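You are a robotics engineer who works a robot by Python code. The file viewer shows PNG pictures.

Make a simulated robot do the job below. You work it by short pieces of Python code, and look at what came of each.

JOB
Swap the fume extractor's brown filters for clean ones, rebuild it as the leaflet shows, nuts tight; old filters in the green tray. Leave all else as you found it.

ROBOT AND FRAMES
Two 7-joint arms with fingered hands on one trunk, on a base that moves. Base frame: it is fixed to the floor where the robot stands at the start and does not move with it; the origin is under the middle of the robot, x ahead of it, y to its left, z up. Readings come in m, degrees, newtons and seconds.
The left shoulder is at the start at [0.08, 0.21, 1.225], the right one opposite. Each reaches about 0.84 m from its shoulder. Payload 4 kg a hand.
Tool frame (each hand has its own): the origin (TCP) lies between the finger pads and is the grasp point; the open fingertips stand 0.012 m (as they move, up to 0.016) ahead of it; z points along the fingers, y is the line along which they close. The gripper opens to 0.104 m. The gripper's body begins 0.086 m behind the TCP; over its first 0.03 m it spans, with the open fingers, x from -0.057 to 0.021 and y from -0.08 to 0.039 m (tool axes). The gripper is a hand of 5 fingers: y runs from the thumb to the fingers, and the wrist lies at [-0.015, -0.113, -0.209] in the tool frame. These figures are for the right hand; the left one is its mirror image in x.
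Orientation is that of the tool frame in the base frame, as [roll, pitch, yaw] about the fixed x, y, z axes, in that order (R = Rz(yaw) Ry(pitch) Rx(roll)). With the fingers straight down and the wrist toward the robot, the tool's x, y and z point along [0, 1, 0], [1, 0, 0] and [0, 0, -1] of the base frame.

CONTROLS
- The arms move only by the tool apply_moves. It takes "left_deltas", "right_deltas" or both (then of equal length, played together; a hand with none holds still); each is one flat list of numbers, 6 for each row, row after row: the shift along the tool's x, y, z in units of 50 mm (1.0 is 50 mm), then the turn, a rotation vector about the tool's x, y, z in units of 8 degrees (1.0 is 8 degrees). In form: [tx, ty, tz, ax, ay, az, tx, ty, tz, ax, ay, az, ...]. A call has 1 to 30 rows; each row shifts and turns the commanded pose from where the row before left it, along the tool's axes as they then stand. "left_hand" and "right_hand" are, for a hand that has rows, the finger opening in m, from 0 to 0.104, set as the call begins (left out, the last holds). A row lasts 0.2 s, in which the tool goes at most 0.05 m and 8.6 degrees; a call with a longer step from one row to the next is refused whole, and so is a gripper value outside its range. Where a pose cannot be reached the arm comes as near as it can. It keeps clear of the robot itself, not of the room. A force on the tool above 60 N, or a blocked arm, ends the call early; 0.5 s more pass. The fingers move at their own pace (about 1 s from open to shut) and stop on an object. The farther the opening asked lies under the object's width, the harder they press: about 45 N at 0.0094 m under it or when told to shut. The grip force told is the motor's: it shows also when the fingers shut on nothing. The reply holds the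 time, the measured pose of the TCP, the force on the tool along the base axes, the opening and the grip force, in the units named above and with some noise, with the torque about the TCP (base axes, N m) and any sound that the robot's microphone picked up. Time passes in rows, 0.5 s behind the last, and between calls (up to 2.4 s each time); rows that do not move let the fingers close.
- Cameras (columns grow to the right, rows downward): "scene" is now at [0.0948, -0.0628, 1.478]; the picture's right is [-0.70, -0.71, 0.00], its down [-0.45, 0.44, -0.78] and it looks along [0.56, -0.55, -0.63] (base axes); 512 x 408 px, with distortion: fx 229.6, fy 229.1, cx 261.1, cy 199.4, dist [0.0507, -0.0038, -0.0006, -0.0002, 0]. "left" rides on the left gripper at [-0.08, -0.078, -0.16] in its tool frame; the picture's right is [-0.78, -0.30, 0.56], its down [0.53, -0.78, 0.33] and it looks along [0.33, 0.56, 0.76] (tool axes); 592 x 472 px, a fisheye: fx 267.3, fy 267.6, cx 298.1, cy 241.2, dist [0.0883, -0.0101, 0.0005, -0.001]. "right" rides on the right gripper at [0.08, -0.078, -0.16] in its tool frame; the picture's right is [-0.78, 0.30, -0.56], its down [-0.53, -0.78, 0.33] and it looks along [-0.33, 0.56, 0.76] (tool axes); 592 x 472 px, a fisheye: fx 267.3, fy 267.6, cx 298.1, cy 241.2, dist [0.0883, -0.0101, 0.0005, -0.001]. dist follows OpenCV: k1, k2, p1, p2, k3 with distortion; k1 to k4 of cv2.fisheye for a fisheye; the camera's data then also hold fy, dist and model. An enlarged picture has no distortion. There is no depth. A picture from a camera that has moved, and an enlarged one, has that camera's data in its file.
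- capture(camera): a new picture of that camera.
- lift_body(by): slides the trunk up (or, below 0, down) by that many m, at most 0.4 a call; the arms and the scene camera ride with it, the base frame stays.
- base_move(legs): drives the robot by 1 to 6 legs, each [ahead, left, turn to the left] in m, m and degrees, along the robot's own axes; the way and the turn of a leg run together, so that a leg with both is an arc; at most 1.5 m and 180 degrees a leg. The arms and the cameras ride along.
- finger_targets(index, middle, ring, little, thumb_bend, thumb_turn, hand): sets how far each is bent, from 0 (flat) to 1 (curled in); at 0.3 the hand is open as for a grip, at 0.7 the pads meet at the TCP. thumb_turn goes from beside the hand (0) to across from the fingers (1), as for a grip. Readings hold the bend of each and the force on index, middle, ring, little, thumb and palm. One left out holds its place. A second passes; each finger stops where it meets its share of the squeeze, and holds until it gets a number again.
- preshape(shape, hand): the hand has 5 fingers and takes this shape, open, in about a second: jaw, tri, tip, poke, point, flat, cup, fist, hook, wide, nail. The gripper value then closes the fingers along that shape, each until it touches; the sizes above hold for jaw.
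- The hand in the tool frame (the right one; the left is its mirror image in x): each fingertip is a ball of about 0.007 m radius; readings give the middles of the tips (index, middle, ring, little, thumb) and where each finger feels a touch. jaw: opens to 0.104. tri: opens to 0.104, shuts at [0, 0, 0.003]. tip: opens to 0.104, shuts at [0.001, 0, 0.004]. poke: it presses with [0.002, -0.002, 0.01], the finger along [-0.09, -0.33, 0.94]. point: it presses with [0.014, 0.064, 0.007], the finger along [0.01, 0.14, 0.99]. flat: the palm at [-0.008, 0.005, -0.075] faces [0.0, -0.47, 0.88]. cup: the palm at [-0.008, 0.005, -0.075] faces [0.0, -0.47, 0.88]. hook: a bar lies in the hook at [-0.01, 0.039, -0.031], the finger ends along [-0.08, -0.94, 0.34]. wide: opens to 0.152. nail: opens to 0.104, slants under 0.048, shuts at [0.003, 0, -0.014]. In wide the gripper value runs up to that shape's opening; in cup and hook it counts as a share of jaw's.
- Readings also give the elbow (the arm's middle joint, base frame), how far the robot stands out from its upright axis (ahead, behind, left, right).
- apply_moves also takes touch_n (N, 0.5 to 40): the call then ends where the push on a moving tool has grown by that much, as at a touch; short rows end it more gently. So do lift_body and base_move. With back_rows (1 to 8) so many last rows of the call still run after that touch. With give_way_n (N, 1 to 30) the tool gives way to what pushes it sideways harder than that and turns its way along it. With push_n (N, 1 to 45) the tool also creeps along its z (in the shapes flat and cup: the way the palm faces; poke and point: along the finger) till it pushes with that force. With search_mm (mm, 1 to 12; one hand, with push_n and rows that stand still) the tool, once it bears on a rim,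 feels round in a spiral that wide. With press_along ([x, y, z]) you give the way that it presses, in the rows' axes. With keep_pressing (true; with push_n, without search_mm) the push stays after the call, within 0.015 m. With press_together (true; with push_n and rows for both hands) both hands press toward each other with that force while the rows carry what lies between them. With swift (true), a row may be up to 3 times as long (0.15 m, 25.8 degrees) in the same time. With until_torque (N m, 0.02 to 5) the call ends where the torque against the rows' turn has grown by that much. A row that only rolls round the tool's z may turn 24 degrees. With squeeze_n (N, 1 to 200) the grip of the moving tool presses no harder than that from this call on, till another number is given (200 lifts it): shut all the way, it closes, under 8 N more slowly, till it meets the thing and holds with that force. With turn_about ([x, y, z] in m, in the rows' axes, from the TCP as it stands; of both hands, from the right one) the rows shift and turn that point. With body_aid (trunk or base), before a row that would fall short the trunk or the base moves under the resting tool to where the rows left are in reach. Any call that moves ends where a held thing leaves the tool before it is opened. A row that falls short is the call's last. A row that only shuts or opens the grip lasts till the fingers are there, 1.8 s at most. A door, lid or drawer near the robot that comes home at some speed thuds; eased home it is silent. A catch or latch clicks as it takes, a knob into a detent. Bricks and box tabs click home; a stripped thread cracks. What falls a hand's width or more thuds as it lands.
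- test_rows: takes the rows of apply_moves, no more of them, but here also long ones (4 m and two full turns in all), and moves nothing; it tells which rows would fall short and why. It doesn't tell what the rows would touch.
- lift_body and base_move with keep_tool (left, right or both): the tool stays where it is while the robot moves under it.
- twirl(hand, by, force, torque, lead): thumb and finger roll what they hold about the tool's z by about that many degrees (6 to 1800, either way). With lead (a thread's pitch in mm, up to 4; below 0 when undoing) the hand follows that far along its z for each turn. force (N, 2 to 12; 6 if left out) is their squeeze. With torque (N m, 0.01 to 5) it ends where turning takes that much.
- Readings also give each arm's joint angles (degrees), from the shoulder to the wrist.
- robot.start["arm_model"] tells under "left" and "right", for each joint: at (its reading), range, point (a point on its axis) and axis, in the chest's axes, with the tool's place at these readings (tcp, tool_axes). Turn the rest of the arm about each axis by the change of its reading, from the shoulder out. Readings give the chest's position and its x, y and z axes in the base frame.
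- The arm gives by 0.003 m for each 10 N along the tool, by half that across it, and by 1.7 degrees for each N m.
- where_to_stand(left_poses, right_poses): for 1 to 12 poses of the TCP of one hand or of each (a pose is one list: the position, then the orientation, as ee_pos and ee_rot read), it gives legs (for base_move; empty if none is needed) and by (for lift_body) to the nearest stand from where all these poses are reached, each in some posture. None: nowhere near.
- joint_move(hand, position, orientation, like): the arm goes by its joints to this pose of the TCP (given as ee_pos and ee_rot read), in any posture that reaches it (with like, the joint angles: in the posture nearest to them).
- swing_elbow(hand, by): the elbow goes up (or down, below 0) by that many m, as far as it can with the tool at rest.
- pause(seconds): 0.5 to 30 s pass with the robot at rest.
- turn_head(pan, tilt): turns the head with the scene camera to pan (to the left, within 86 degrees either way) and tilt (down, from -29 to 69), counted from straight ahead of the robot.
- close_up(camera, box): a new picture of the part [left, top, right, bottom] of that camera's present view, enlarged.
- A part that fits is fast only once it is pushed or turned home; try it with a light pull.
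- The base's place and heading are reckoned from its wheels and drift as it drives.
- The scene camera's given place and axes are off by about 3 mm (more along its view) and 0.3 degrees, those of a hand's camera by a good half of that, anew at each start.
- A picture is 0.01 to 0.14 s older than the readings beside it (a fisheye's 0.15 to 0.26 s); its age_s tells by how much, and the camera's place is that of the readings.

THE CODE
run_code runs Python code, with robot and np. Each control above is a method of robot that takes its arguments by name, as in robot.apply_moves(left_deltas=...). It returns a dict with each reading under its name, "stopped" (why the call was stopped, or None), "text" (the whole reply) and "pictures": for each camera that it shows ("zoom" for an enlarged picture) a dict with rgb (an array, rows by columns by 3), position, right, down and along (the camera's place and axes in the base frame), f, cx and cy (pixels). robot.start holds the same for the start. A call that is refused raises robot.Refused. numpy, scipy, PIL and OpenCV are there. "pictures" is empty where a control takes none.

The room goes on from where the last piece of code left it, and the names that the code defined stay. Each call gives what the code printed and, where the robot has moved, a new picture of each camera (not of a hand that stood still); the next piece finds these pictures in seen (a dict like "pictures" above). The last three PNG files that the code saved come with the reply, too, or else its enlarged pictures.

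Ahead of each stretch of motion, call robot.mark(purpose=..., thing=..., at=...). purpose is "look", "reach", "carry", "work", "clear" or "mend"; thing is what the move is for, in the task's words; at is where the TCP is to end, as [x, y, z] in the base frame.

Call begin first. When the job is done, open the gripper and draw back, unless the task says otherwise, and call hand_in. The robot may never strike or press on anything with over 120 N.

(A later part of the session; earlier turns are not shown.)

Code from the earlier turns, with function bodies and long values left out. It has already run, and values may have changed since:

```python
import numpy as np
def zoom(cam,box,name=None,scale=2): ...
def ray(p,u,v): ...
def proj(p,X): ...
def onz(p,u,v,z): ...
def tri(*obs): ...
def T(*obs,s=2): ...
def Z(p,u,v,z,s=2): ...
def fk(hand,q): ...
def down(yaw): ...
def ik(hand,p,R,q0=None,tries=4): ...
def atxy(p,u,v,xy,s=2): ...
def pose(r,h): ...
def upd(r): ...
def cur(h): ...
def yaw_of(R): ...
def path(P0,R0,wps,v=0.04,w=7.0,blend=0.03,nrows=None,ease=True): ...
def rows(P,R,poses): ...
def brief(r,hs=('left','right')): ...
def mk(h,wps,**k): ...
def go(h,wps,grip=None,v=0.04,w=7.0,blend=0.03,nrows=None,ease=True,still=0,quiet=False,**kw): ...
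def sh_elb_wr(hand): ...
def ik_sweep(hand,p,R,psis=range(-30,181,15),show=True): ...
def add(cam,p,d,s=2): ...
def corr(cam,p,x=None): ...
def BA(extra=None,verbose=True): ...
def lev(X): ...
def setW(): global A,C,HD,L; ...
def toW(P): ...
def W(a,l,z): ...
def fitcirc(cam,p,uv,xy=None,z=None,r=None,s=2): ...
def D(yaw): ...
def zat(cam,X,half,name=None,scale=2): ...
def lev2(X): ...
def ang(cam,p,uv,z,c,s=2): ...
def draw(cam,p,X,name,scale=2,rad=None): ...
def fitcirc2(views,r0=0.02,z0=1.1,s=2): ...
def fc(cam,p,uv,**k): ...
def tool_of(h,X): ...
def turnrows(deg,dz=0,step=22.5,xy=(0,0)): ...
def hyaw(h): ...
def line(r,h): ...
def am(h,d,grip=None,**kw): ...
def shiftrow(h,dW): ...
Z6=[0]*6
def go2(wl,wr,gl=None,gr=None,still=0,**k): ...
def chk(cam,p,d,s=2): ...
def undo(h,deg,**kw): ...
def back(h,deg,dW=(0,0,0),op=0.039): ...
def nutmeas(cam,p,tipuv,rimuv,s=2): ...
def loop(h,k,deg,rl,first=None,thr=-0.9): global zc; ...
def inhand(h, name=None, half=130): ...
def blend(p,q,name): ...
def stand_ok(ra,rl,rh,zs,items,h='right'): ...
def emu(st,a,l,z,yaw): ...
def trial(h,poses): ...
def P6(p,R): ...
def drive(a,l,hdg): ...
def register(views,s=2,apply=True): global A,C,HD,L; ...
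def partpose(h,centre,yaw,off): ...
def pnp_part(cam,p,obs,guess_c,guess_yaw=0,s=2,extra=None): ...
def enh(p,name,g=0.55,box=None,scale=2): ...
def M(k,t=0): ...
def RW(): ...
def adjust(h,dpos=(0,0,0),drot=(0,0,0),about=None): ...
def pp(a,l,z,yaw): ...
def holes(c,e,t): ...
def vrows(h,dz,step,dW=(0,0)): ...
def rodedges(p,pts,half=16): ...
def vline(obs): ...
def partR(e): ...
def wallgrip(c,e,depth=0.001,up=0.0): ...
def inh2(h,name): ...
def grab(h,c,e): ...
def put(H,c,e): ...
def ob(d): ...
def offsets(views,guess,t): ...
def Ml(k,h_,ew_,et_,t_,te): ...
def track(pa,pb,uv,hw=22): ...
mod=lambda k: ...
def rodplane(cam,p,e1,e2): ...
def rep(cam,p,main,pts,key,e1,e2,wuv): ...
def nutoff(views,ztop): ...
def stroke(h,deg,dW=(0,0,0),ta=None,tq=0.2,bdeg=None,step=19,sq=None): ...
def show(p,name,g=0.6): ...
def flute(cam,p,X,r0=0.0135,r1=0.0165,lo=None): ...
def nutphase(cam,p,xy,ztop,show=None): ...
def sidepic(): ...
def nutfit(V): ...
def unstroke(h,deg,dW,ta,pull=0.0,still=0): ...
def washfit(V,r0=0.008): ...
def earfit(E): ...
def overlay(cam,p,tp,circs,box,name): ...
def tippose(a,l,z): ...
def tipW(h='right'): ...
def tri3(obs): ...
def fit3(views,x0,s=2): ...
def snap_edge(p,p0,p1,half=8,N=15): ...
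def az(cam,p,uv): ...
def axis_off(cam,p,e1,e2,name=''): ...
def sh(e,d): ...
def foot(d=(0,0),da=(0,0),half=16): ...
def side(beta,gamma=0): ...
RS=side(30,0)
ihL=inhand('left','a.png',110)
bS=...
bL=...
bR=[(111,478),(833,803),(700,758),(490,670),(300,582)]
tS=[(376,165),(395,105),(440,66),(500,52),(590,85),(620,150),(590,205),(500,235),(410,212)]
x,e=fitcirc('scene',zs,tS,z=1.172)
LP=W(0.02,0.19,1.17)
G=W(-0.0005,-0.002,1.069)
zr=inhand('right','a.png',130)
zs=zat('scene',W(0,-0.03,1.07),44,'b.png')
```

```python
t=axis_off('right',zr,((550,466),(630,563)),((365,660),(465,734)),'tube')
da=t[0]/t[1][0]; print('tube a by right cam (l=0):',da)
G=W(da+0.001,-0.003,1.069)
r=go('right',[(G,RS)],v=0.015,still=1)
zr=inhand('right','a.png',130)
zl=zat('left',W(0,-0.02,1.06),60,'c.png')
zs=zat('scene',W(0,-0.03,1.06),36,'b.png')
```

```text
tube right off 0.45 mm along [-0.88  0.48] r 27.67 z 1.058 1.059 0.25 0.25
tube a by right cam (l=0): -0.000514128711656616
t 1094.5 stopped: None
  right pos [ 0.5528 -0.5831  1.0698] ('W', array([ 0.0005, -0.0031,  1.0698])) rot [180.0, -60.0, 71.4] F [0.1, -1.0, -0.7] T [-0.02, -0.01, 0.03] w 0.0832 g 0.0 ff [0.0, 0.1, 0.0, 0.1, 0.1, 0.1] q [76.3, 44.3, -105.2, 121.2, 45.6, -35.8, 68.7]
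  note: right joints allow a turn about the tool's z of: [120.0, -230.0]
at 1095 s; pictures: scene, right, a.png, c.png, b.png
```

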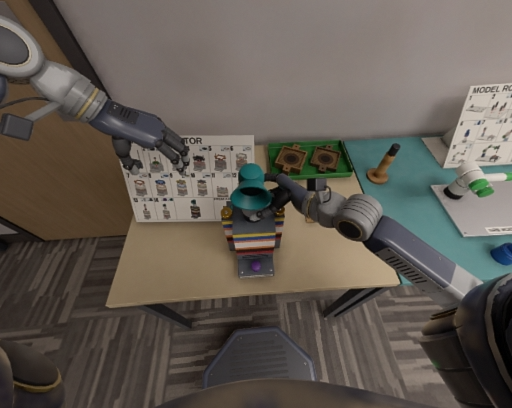

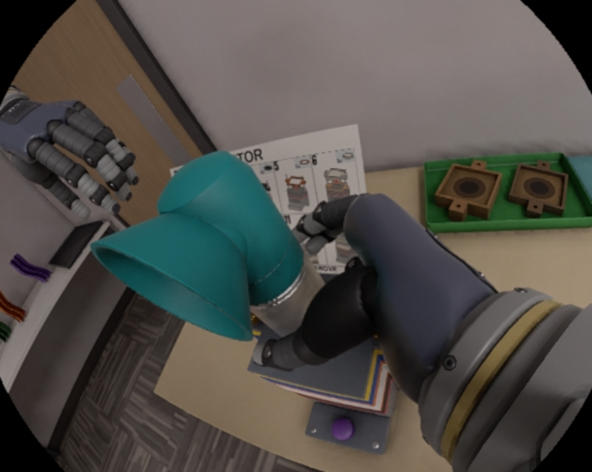

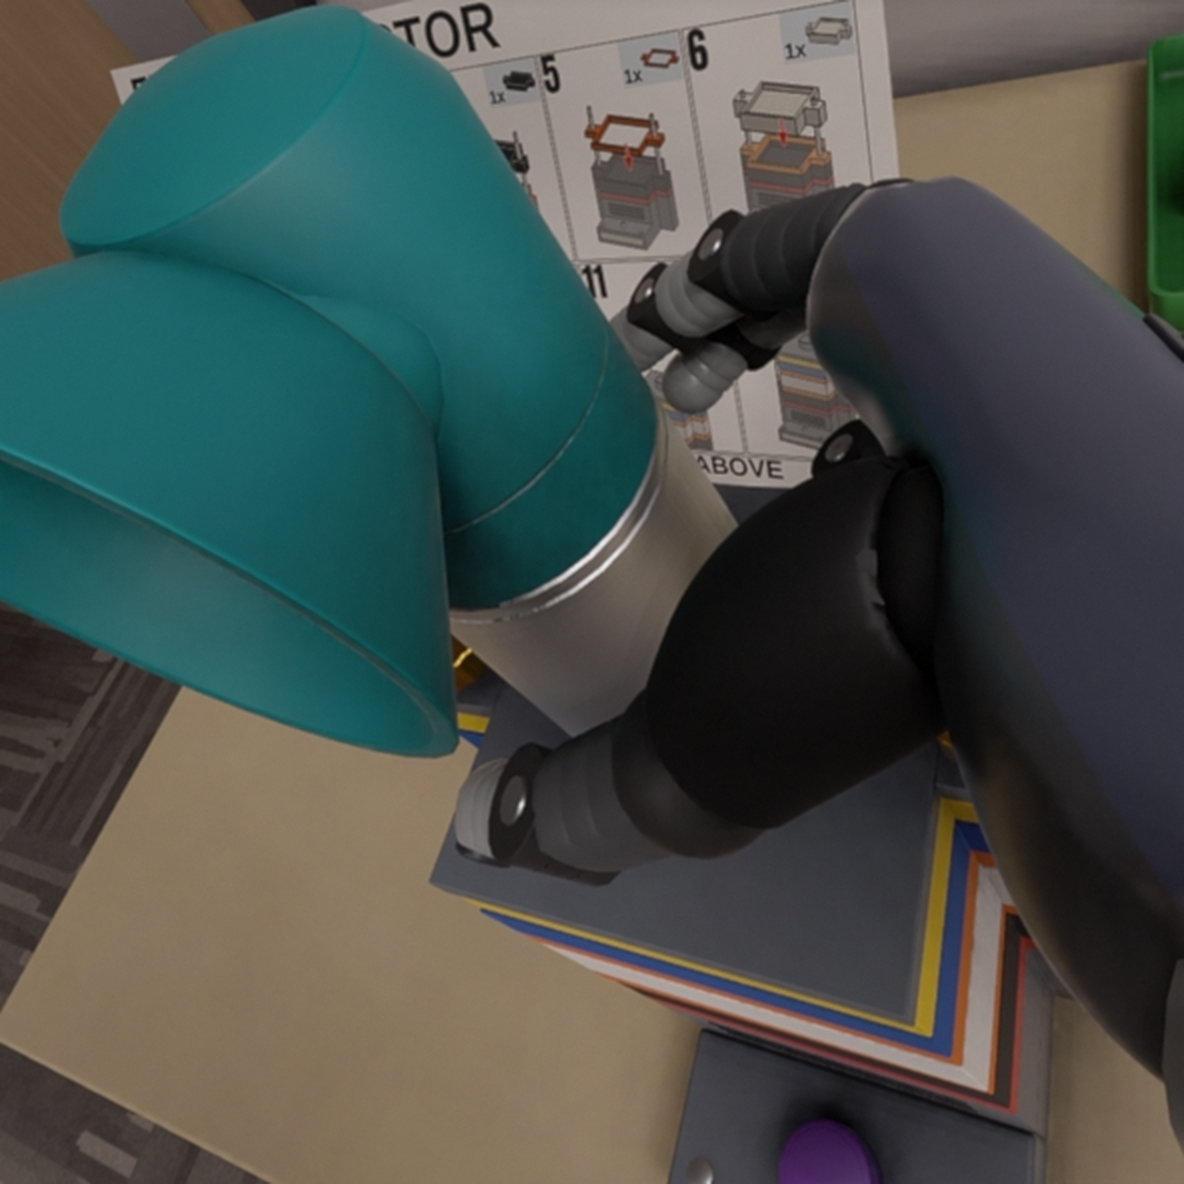

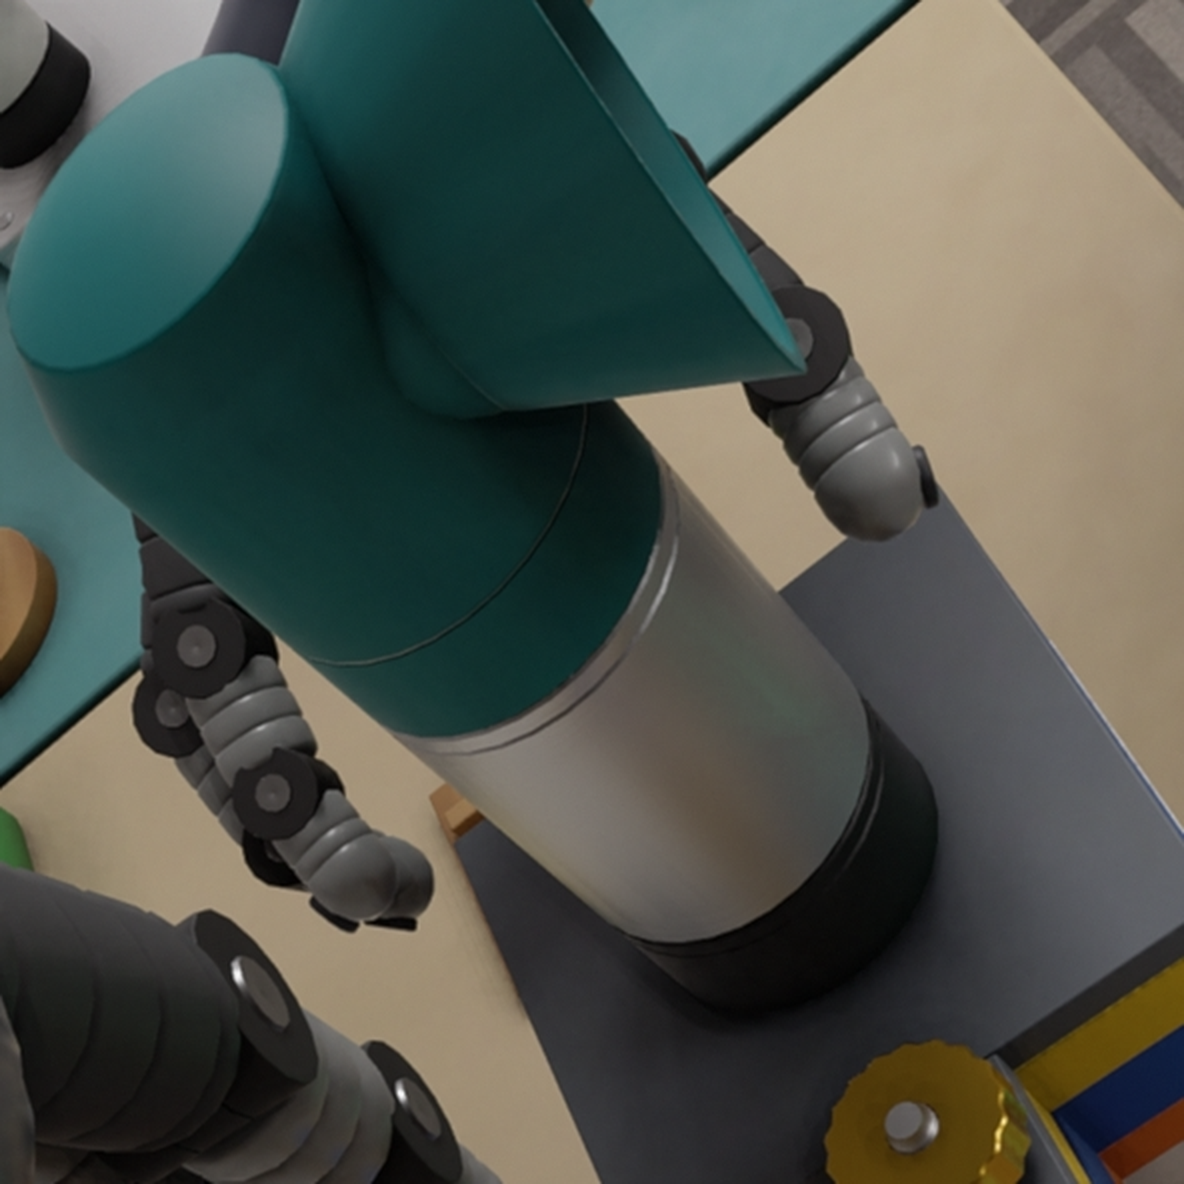

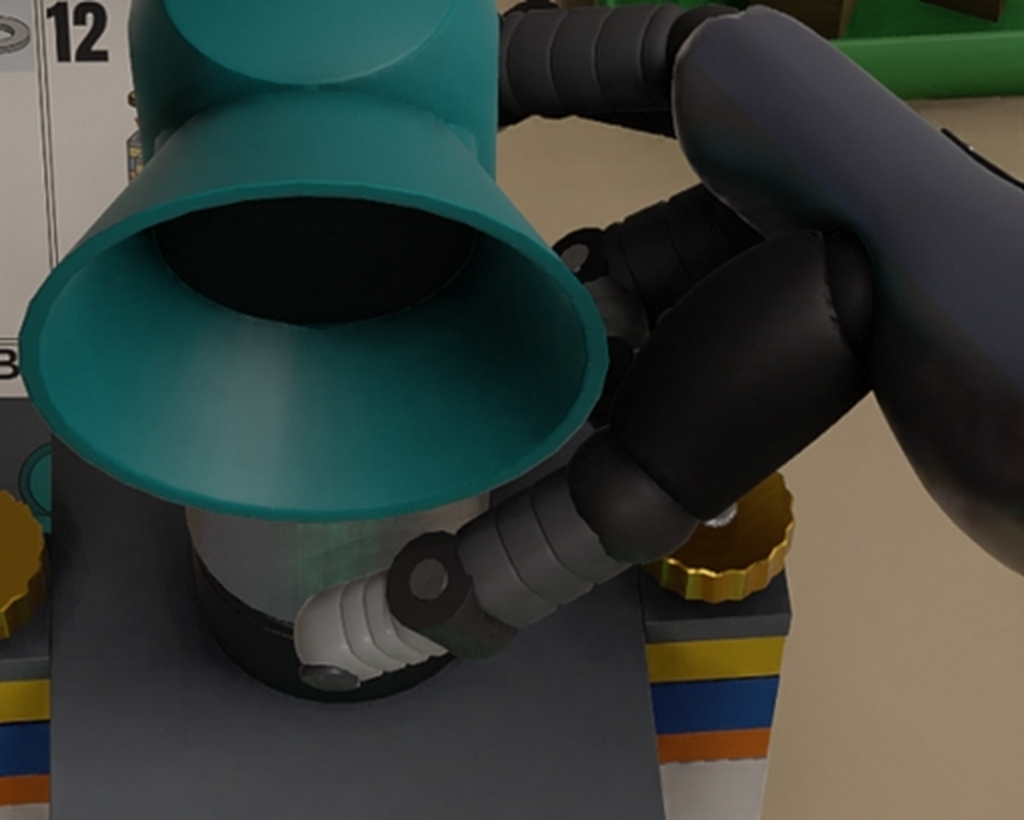

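```python
def FW(r,h='right'):
    F=np.array(r.get(h+'_mean force') or r[h+'_contact_force']); return (RW().T@F).round(2)
r=am('right',Z6*8,grip=0.04,squeeze_n=7)
print(FW(r),r['right_ft_torque'],r['right_touch'],r['right_grasp_force'])
```

```text
1097.1 W [ 0.0007 -0.0033  1.0698] yaw -0.3 F [-0.5, -1.1, -0.6] Tz 0.02 w 0.0488 ff [3.3, 4.2, 0.0, 0.1, 6.6, 0.0] 
[ 0.28 -0.05  0.17] [0.0, -0.02, 0.02] [[0.0084, 0.0246, 0.0027], [-0.0082, 0.0245, 0.0052], None, None, [0.0005, -0.0284, 0.0038]] 7.2
at 1097 s; pictures: scene, right
```

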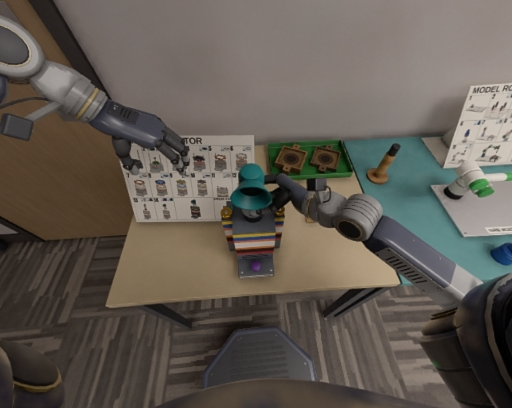

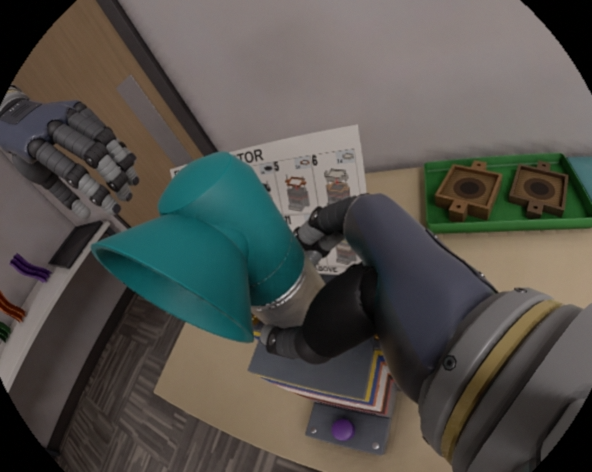

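```python
robot.mark(purpose='work',thing='silver tube',at=[float(x) for x in W(0.0005,-0.003,1.069)])
P,R=cur('right'); dn=[float(x) for x in R.T@np.array([0,0,-1.])]
r=am('right',Z6*4,grip=0.038,squeeze_n=18); print(FW(r),r['right_ft_torque'],r['right_grasp_force'])
r=am('right',Z6*7,push_n=10,press_along=dn)
print(FW(r),r['right_ft_torque'],r['right_ee_rot'])
zl=zat('left',W(0,-0.0,1.06),60,'c.png')
```

```text
1098.1 W [ 0.0007 -0.0034  1.0699] yaw -0.3 F [0.3, 0.2, -0.5] Tz -0.03 w 0.0458 ff [8.0, 9.2, 0.0, 0.0, 16.5, 0.0] 
[ 0.82 -0.23  0.02] [-0.03, -0.04, -0.03] 18.2
1099.7 W [ 0.0011 -0.0058  1.0663] yaw -0.2 F [1.2, -1.3, 9.5] Tz 0.03 w 0.0455 ff [8.6, 9.9, 0.0, 0.0, 17.0, 0.1] ['heard: snap']
[ 1.41 -0.99  7.83] [-0.05, -0.11, 0.03] [179.4, -60.0, 72.0]
at 1100 s; pictures: scene, right, c.png
```

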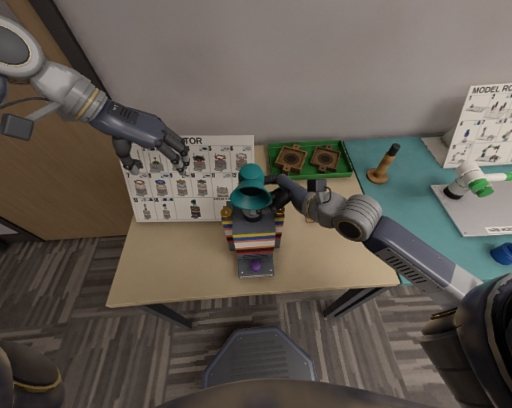

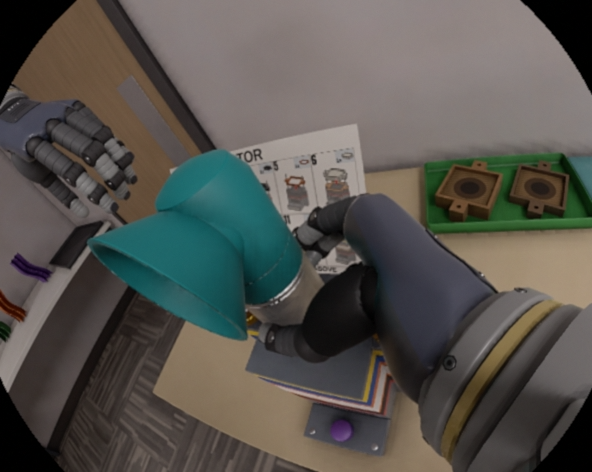

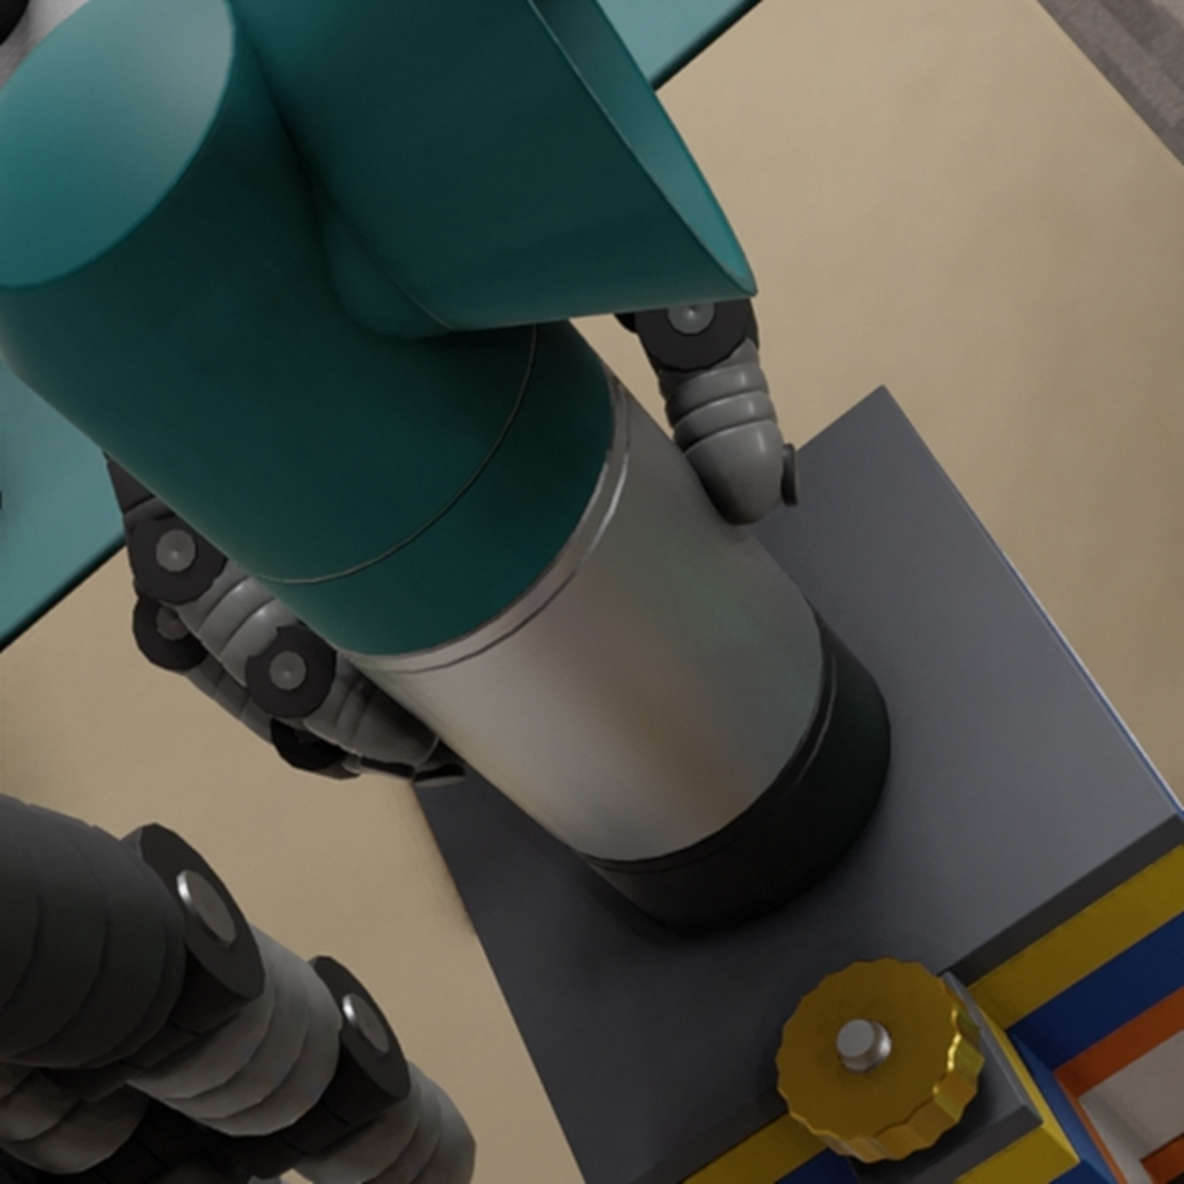

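```python
r=am('right',vrows('right',0.007,0.0025)+Z6*2); print(FW(r))
for i in range(4):
    Fz=FW(r)[2]
    if Fz<-3.8 or toW(cur('right')[0])[2]>1.0755: break
    r=am('right',vrows('right',float(np.clip((Fz+4.8)*0.0006,0.001,0.004)),0.002)+Z6*2); print(FW(r),r['right_ft_torque'])
zl=zat('left',W(0,0.0,1.03),36); enh(zl,'c.png',0.6)
zs=zat('scene',W(0,0,1.03),20); enh(zs,'b.png',0.6)
```

```text
1100.8 W [ 0.0012 -0.0042  1.0675] yaw -0.2 F [-1.3, 1.0, 0.5] Tz -0.09 w 0.0451 ff [7.7, 9.6, 0.0, 0.0, 17.2, 0.1] 
[-0.91 -0.22 -0.32]
1101.7 W [ 0.0006 -0.0048  1.0713] yaw -0.1 F [0.2, 0.5, -1.5] Tz 0.02 w 0.0448 ff [7.7, 9.8, 0.0, 0.0, 17.7, 0.1] ['heard: pop']
[-0.18  0.59 -1.  ] [-0.02, 0.04, 0.02]
1102.6 W [ 0.0007 -0.0052  1.0731] yaw -0.1 F [0.5, 0.2, -0.8] Tz -0.01 w 0.0444 ff [8.3, 8.5, 0.1, 0.0, 16.6, 0.0] 
[ 0.17  0.37 -1.59] [0.0, 0.03, -0.01]
1103.3 W [ 0.0006 -0.0044  1.0749] yaw -0.1 F [1.1, -0.3, -2.0] Tz 0.01 w 0.0444 ff [8.5, 9.0, 0.0, 0.0, 16.5, 0.0] 
[ 0.25  0.19 -2.05] [-0.04, -0.03, 0.01]
1104.0 W [-0.0001 -0.003   1.0765] yaw -0.3 F [0.1, 0.1, -2.0] Tz 0.02 w 0.0444 ff [8.4, 8.9, 0.1, 0.1, 16.5, 0.0] 
[ 0.33 -0.05 -2.15] [-0.02, -0.04, 0.02]
at 1104 s; pictures: scene, right, c.png, b.png
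```

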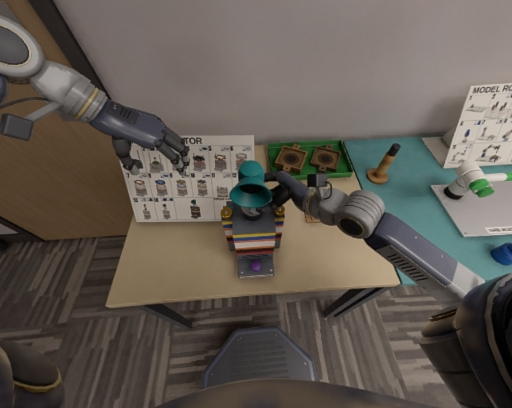

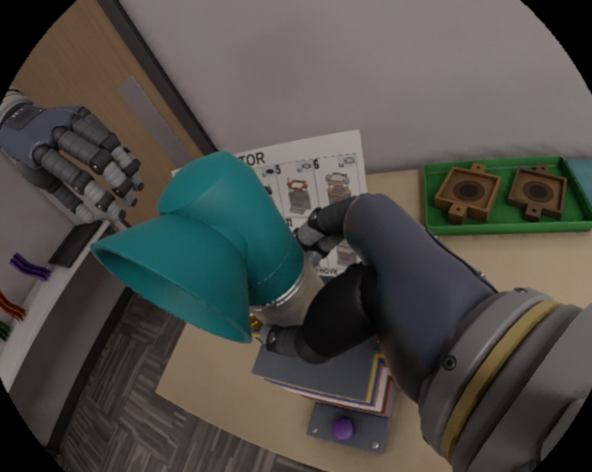

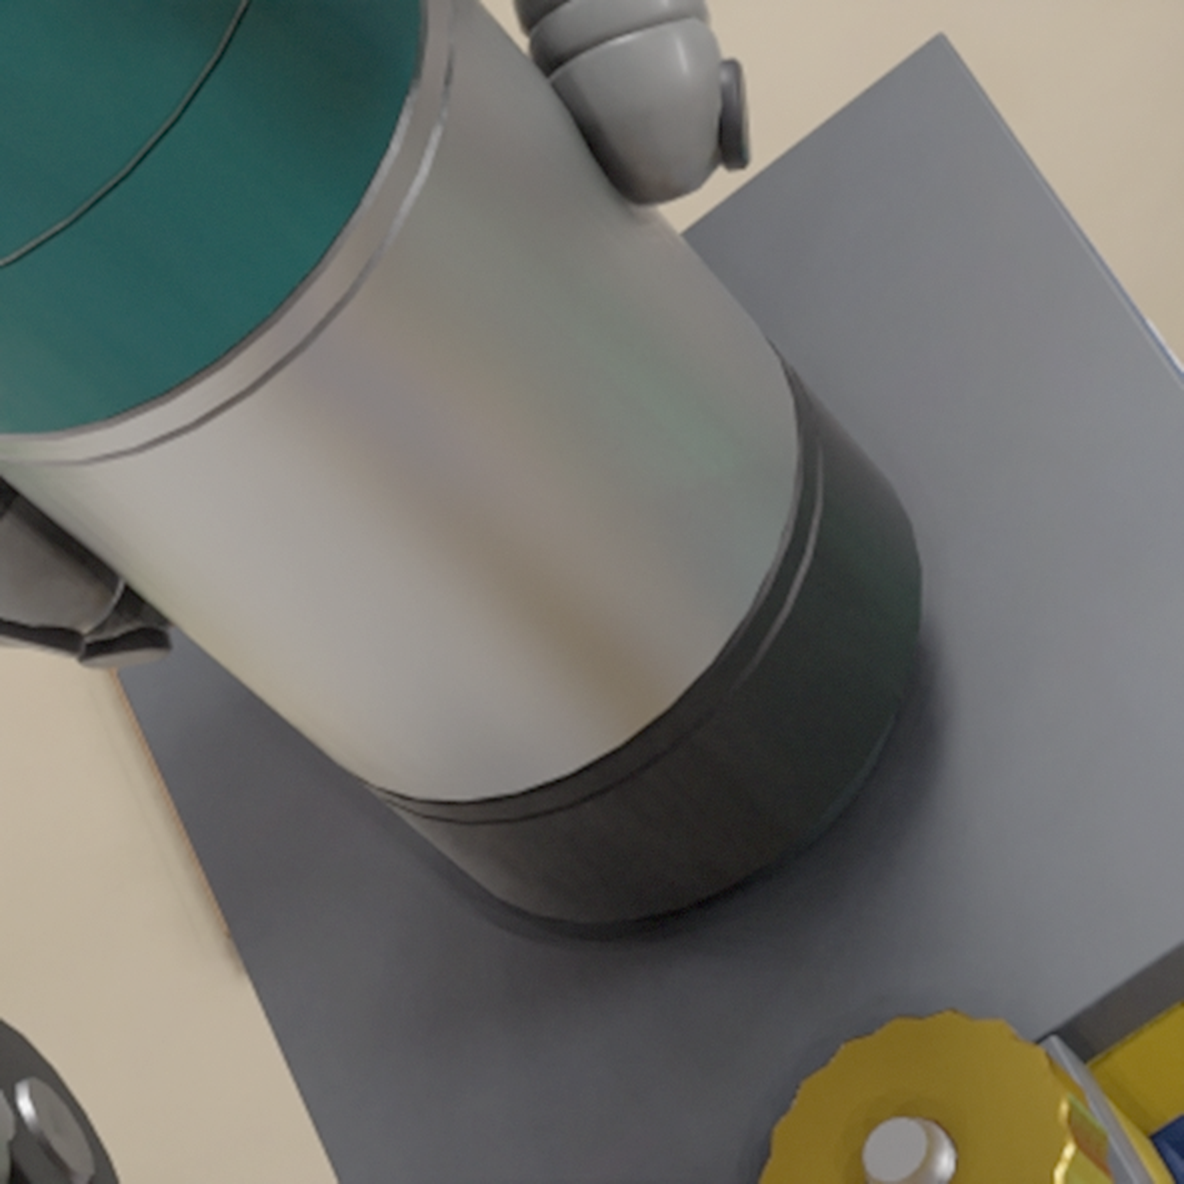

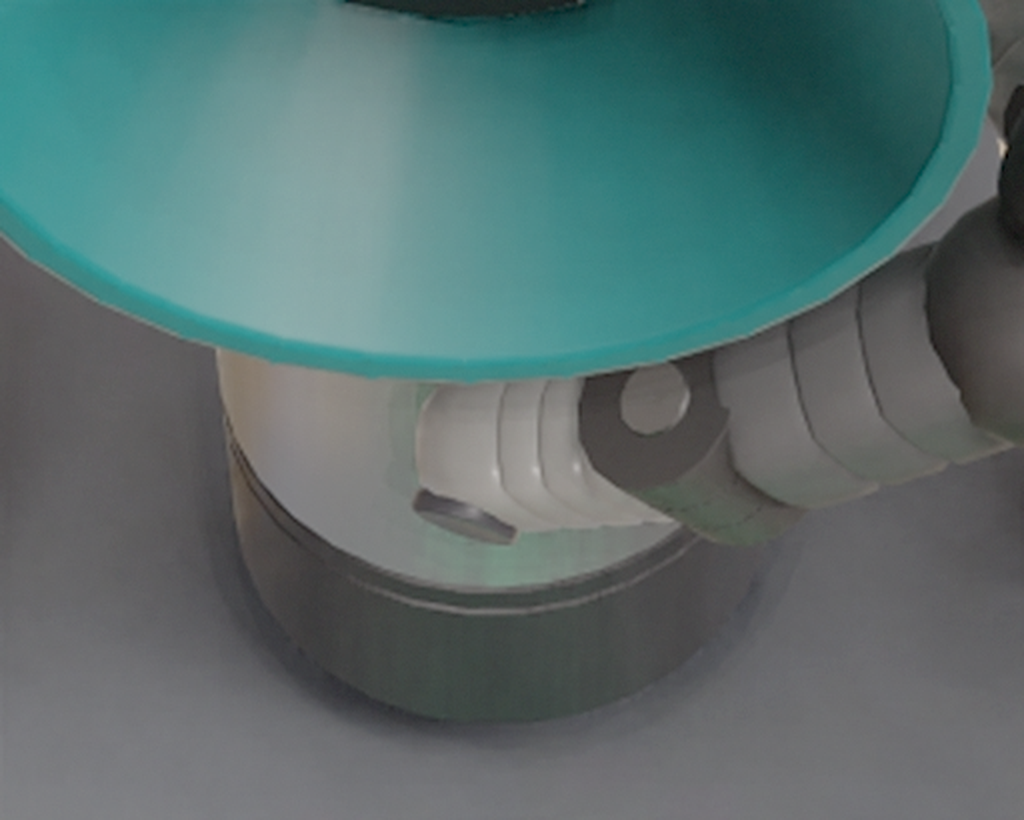

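```python
robot.mark(purpose='mend',thing='black adapter with the duct on it',at=[float(x) for x in W(0.0005,-0.003,1.069)])
P,R=cur('right'); dn=[float(x) for x in R.T@np.array([0,0,-1.])]
r=am('right',vrows('right',-0.005,0.0025)+Z6*7,push_n=10,press_along=dn)
print(FW(r),r['right_ft_torque'],r['right_ee_rot'],r['right_fingertips'])
zl=zat('left',W(0,0.0,1.03),36); enh(zl,'c.png',0.6)
```

```text
1106.1 W [ 0.0001 -0.0033  1.066 ] yaw -0.2 F [0.4, -1.5, 8.7] Tz -0.02 w 0.0445 ff [8.4, 9.9, 0.1, 0.0, 17.6, 0.0] 
[ 0.05 -1.21  7.69] [0.01, -0.06, -0.02] [179.7, -60.1, 71.8] [[0.009, 0.0288, 0.0047], [-0.008, 0.0289, 0.003], [-0.0249, -0.0038, -0.0647], [-0.0366, -0.0048, -0.07], [0.0018, -0.0336, 0.0029]]
at 1106 s; pictures: scene, right, c.png
```

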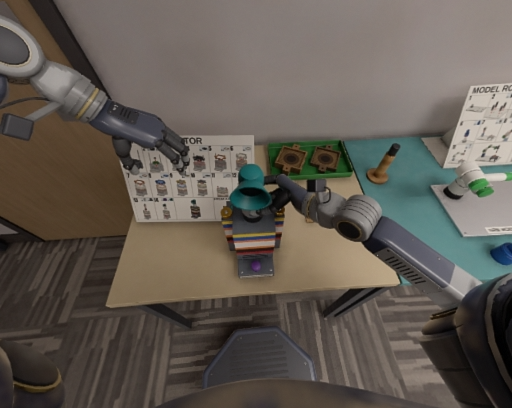

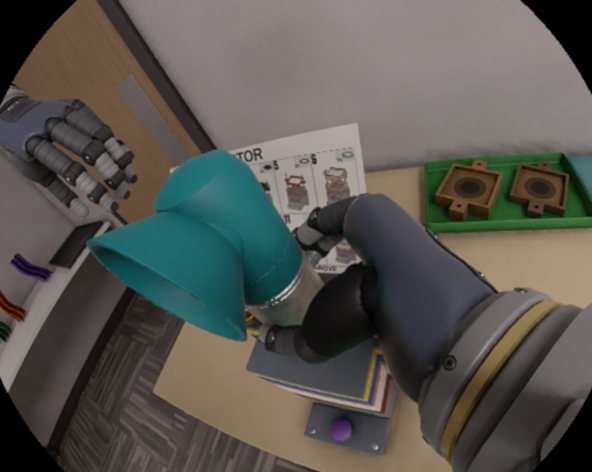

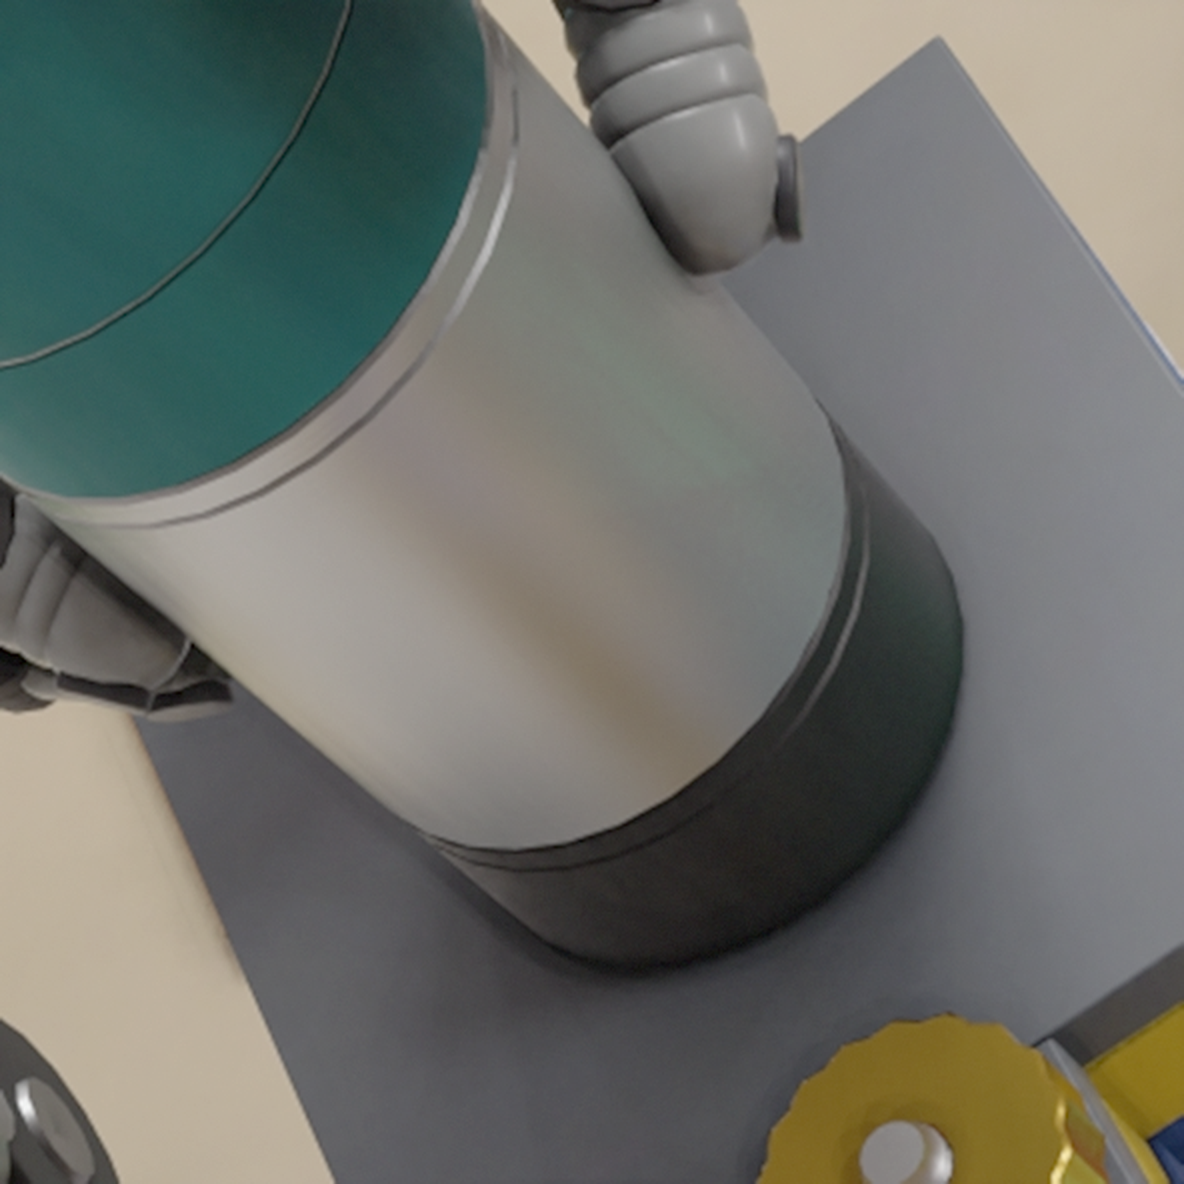

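```python
RA=side(48,20); GA=W(0.0012,-0.002,1.0262)
print(trial('right',[(W(0.001,-0.002,1.043),RA),(GA,RA)]))
robot.mark(purpose='mend',thing='black adapter',at=[float(x) for x in GA])
r=am('right',vrows('right',0.004,0.002)+Z6,grip=0.076)
r=go('right',[(W(0.001,-0.003,1.042),RA)],v=0.012,w=4,still=1,touch_n=4)
zr=inhand('right','a.png',130)
zl=zat('left',W(0,-0.02,1.04),55,'c.png')
zs=zat('scene',W(0,-0.04,1.04),36,'b.png')
```

```text
every row is in reach
right 
1107.2 W [ 0.0016 -0.0036  1.0648] yaw -0.2 F [0.3, 0.2, -0.2] Tz -0.03 w 0.0765 ff [0.0, 0.0, 0.1, 0.1, 0.0, 0.0] 
t 1109.3 stopped: None
  right pos [ 0.5524 -0.5831  1.0422] ('W', array([ 0.0001, -0.0033,  1.0422])) rot [179.6, -42.0, 92.0] F [0.8, -0.8, -0.3] T [0.0, 0.02, 0.0] w 0.0779 g 0.0 ff [0.1, 0.0, 0.0, 0.1, 0.0, 0.0] q [58.8, 65.3, -99.2, 112.4, 70.1, -37.8, 48.1]
  note: right joints allow a turn about the tool's z of: [140.0, -10.0]
at 1109 s; pictures: scene, right, a.png, c.png, b.png
```

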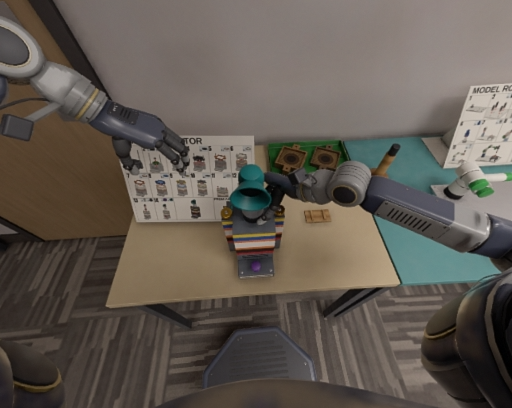

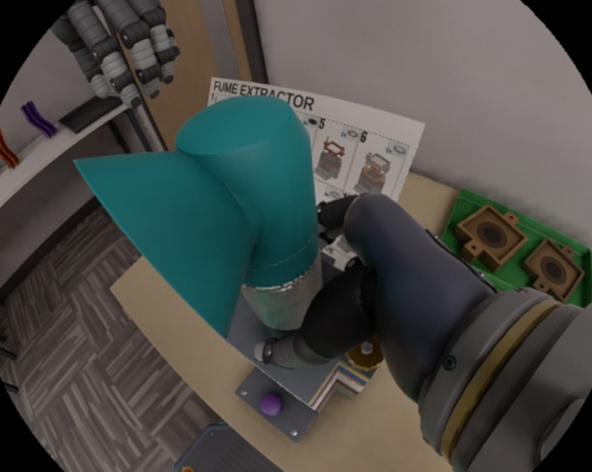

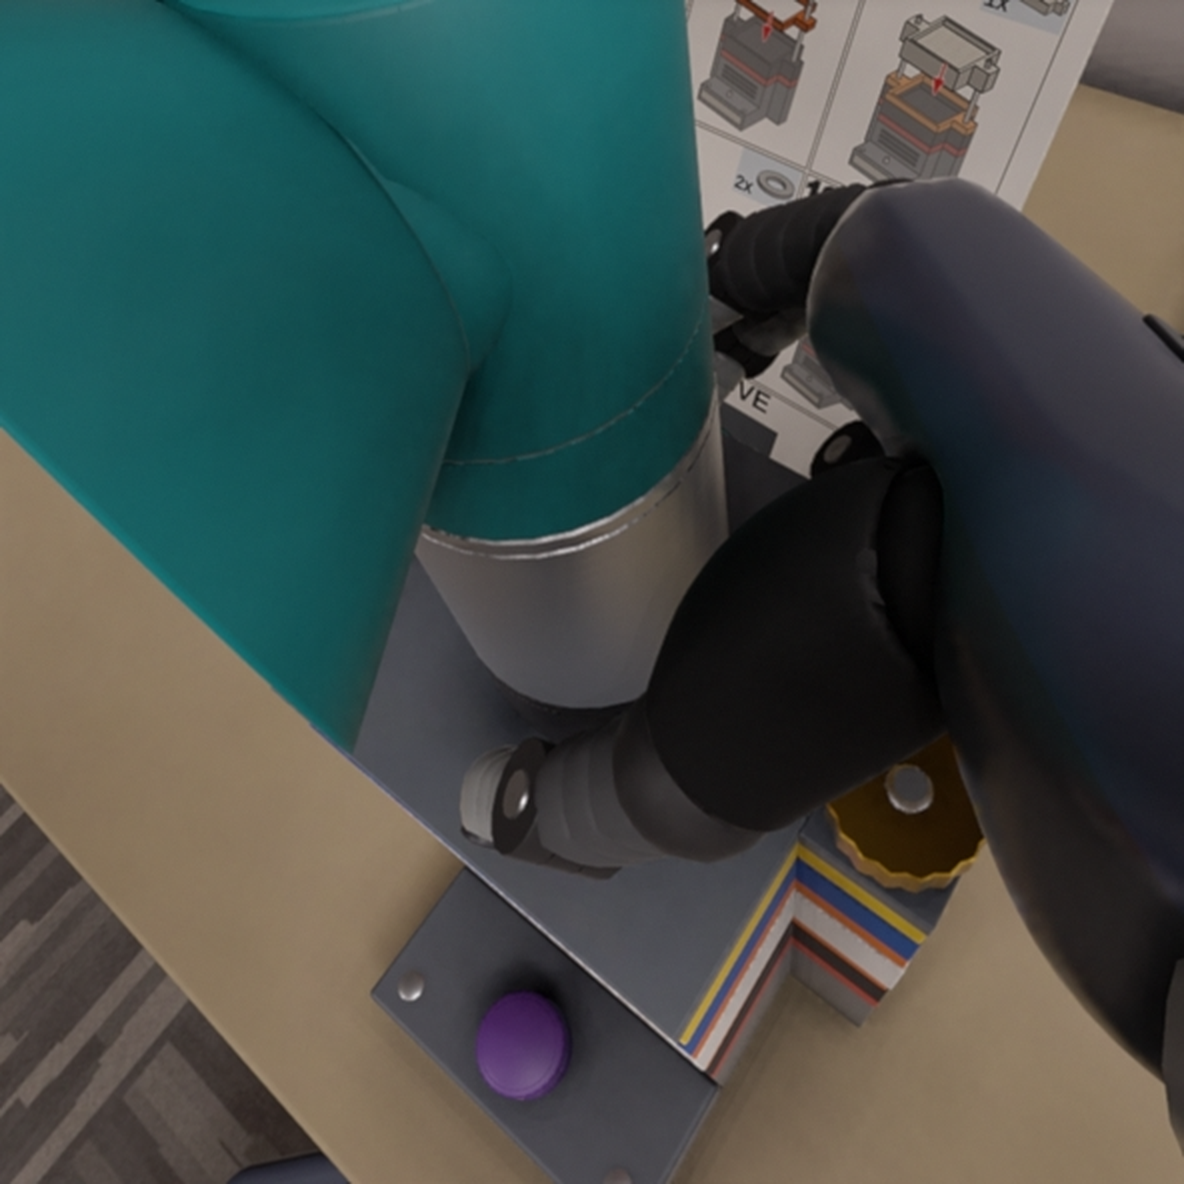

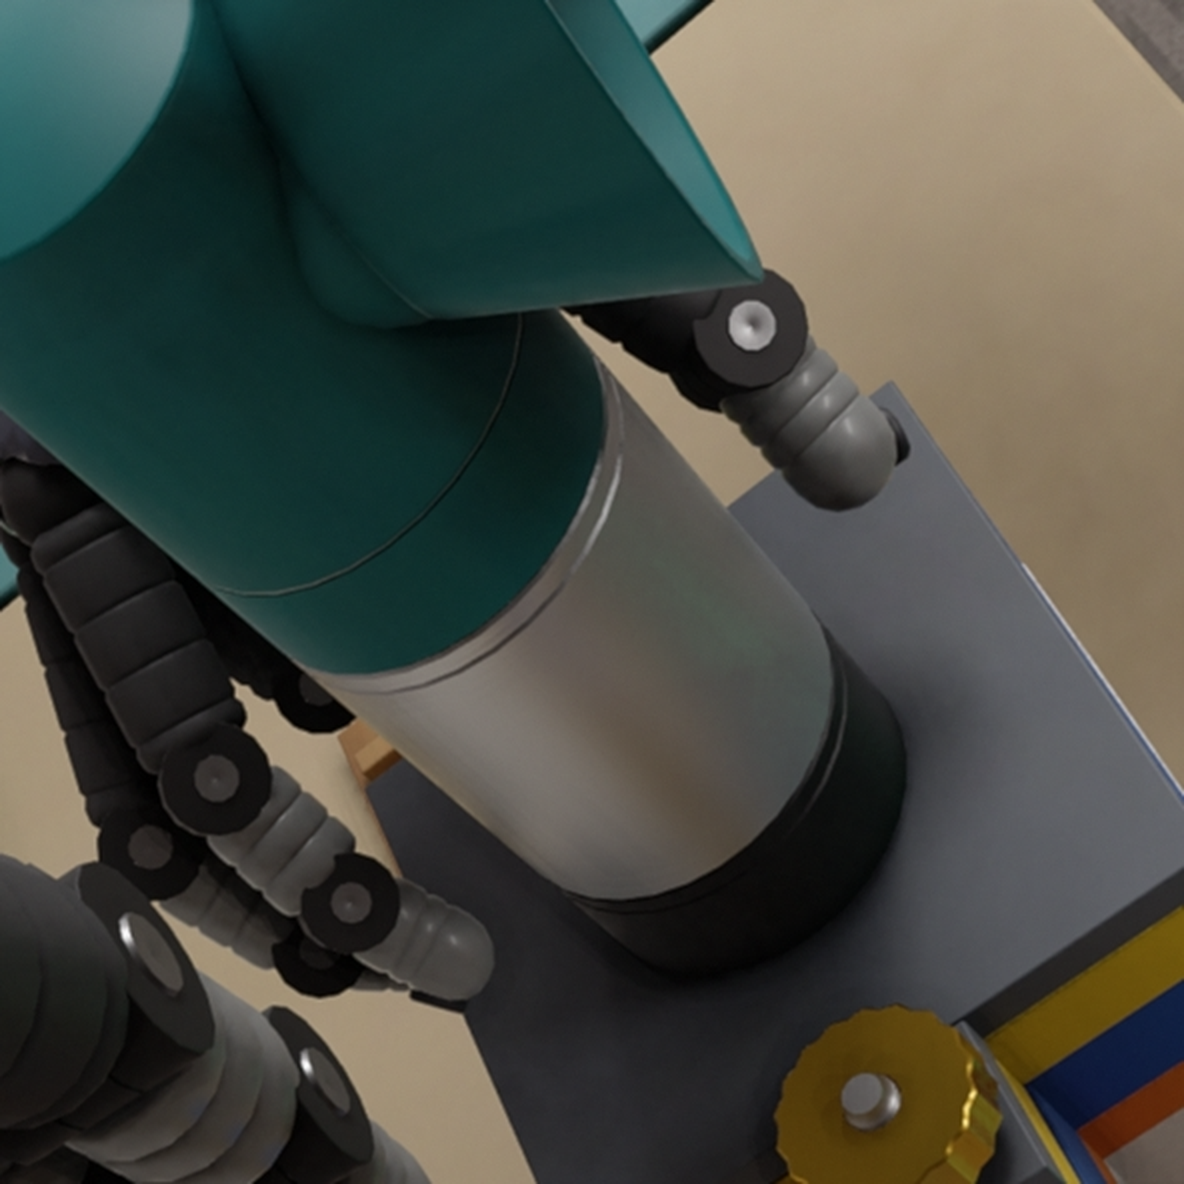

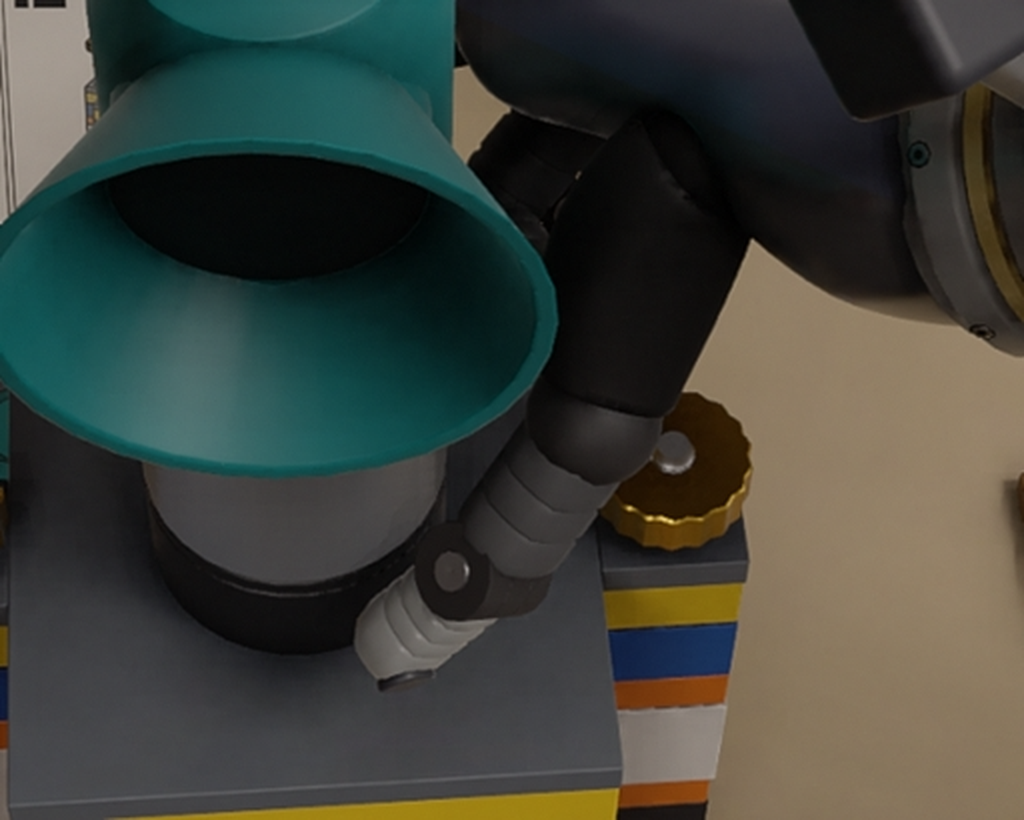

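```python
r=am('right',vrows('right',-0.0155,0.004,(0.0008,0.001))+Z6,touch_n=3)
print(r['right_fingertips'])
P,R=cur('right'); print([toW(P+R@np.array(t)) for t in r['right_fingertips']])
zl=zat('left',W(0,-0.02,1.03),55); enh(zl,'c.png',0.7)
zs=zat('scene',W(0,-0.04,1.04),36,'b.png')
```

```text
1110.6 W [ 0.001  -0.0024  1.0273] yaw 20.0 F [-0.2, 0.0, -0.2] Tz 0.0 w 0.0779 ff [0.1, 0.1, 0.0, 0.0, 0.0, 0.0] 
[[0.0078, 0.0457, 0.0047], [-0.0089, 0.045, 0.0042], [-0.025, -0.0071, -0.0552], [-0.0362, -0.0073, -0.0618], [-0.0002, -0.0471, 0.0033]]
[array([0.0408, 0.0216, 1.0293]), array([0.0446, 0.0094, 1.0185]), array([ 0.0132, -0.0571,  1.0516]), array([ 0.0174, -0.0691,  1.049 ]), array([-0.044 , -0.0166,  1.0245])]
at 1111 s; pictures: scene, right, c.png, b.png
```

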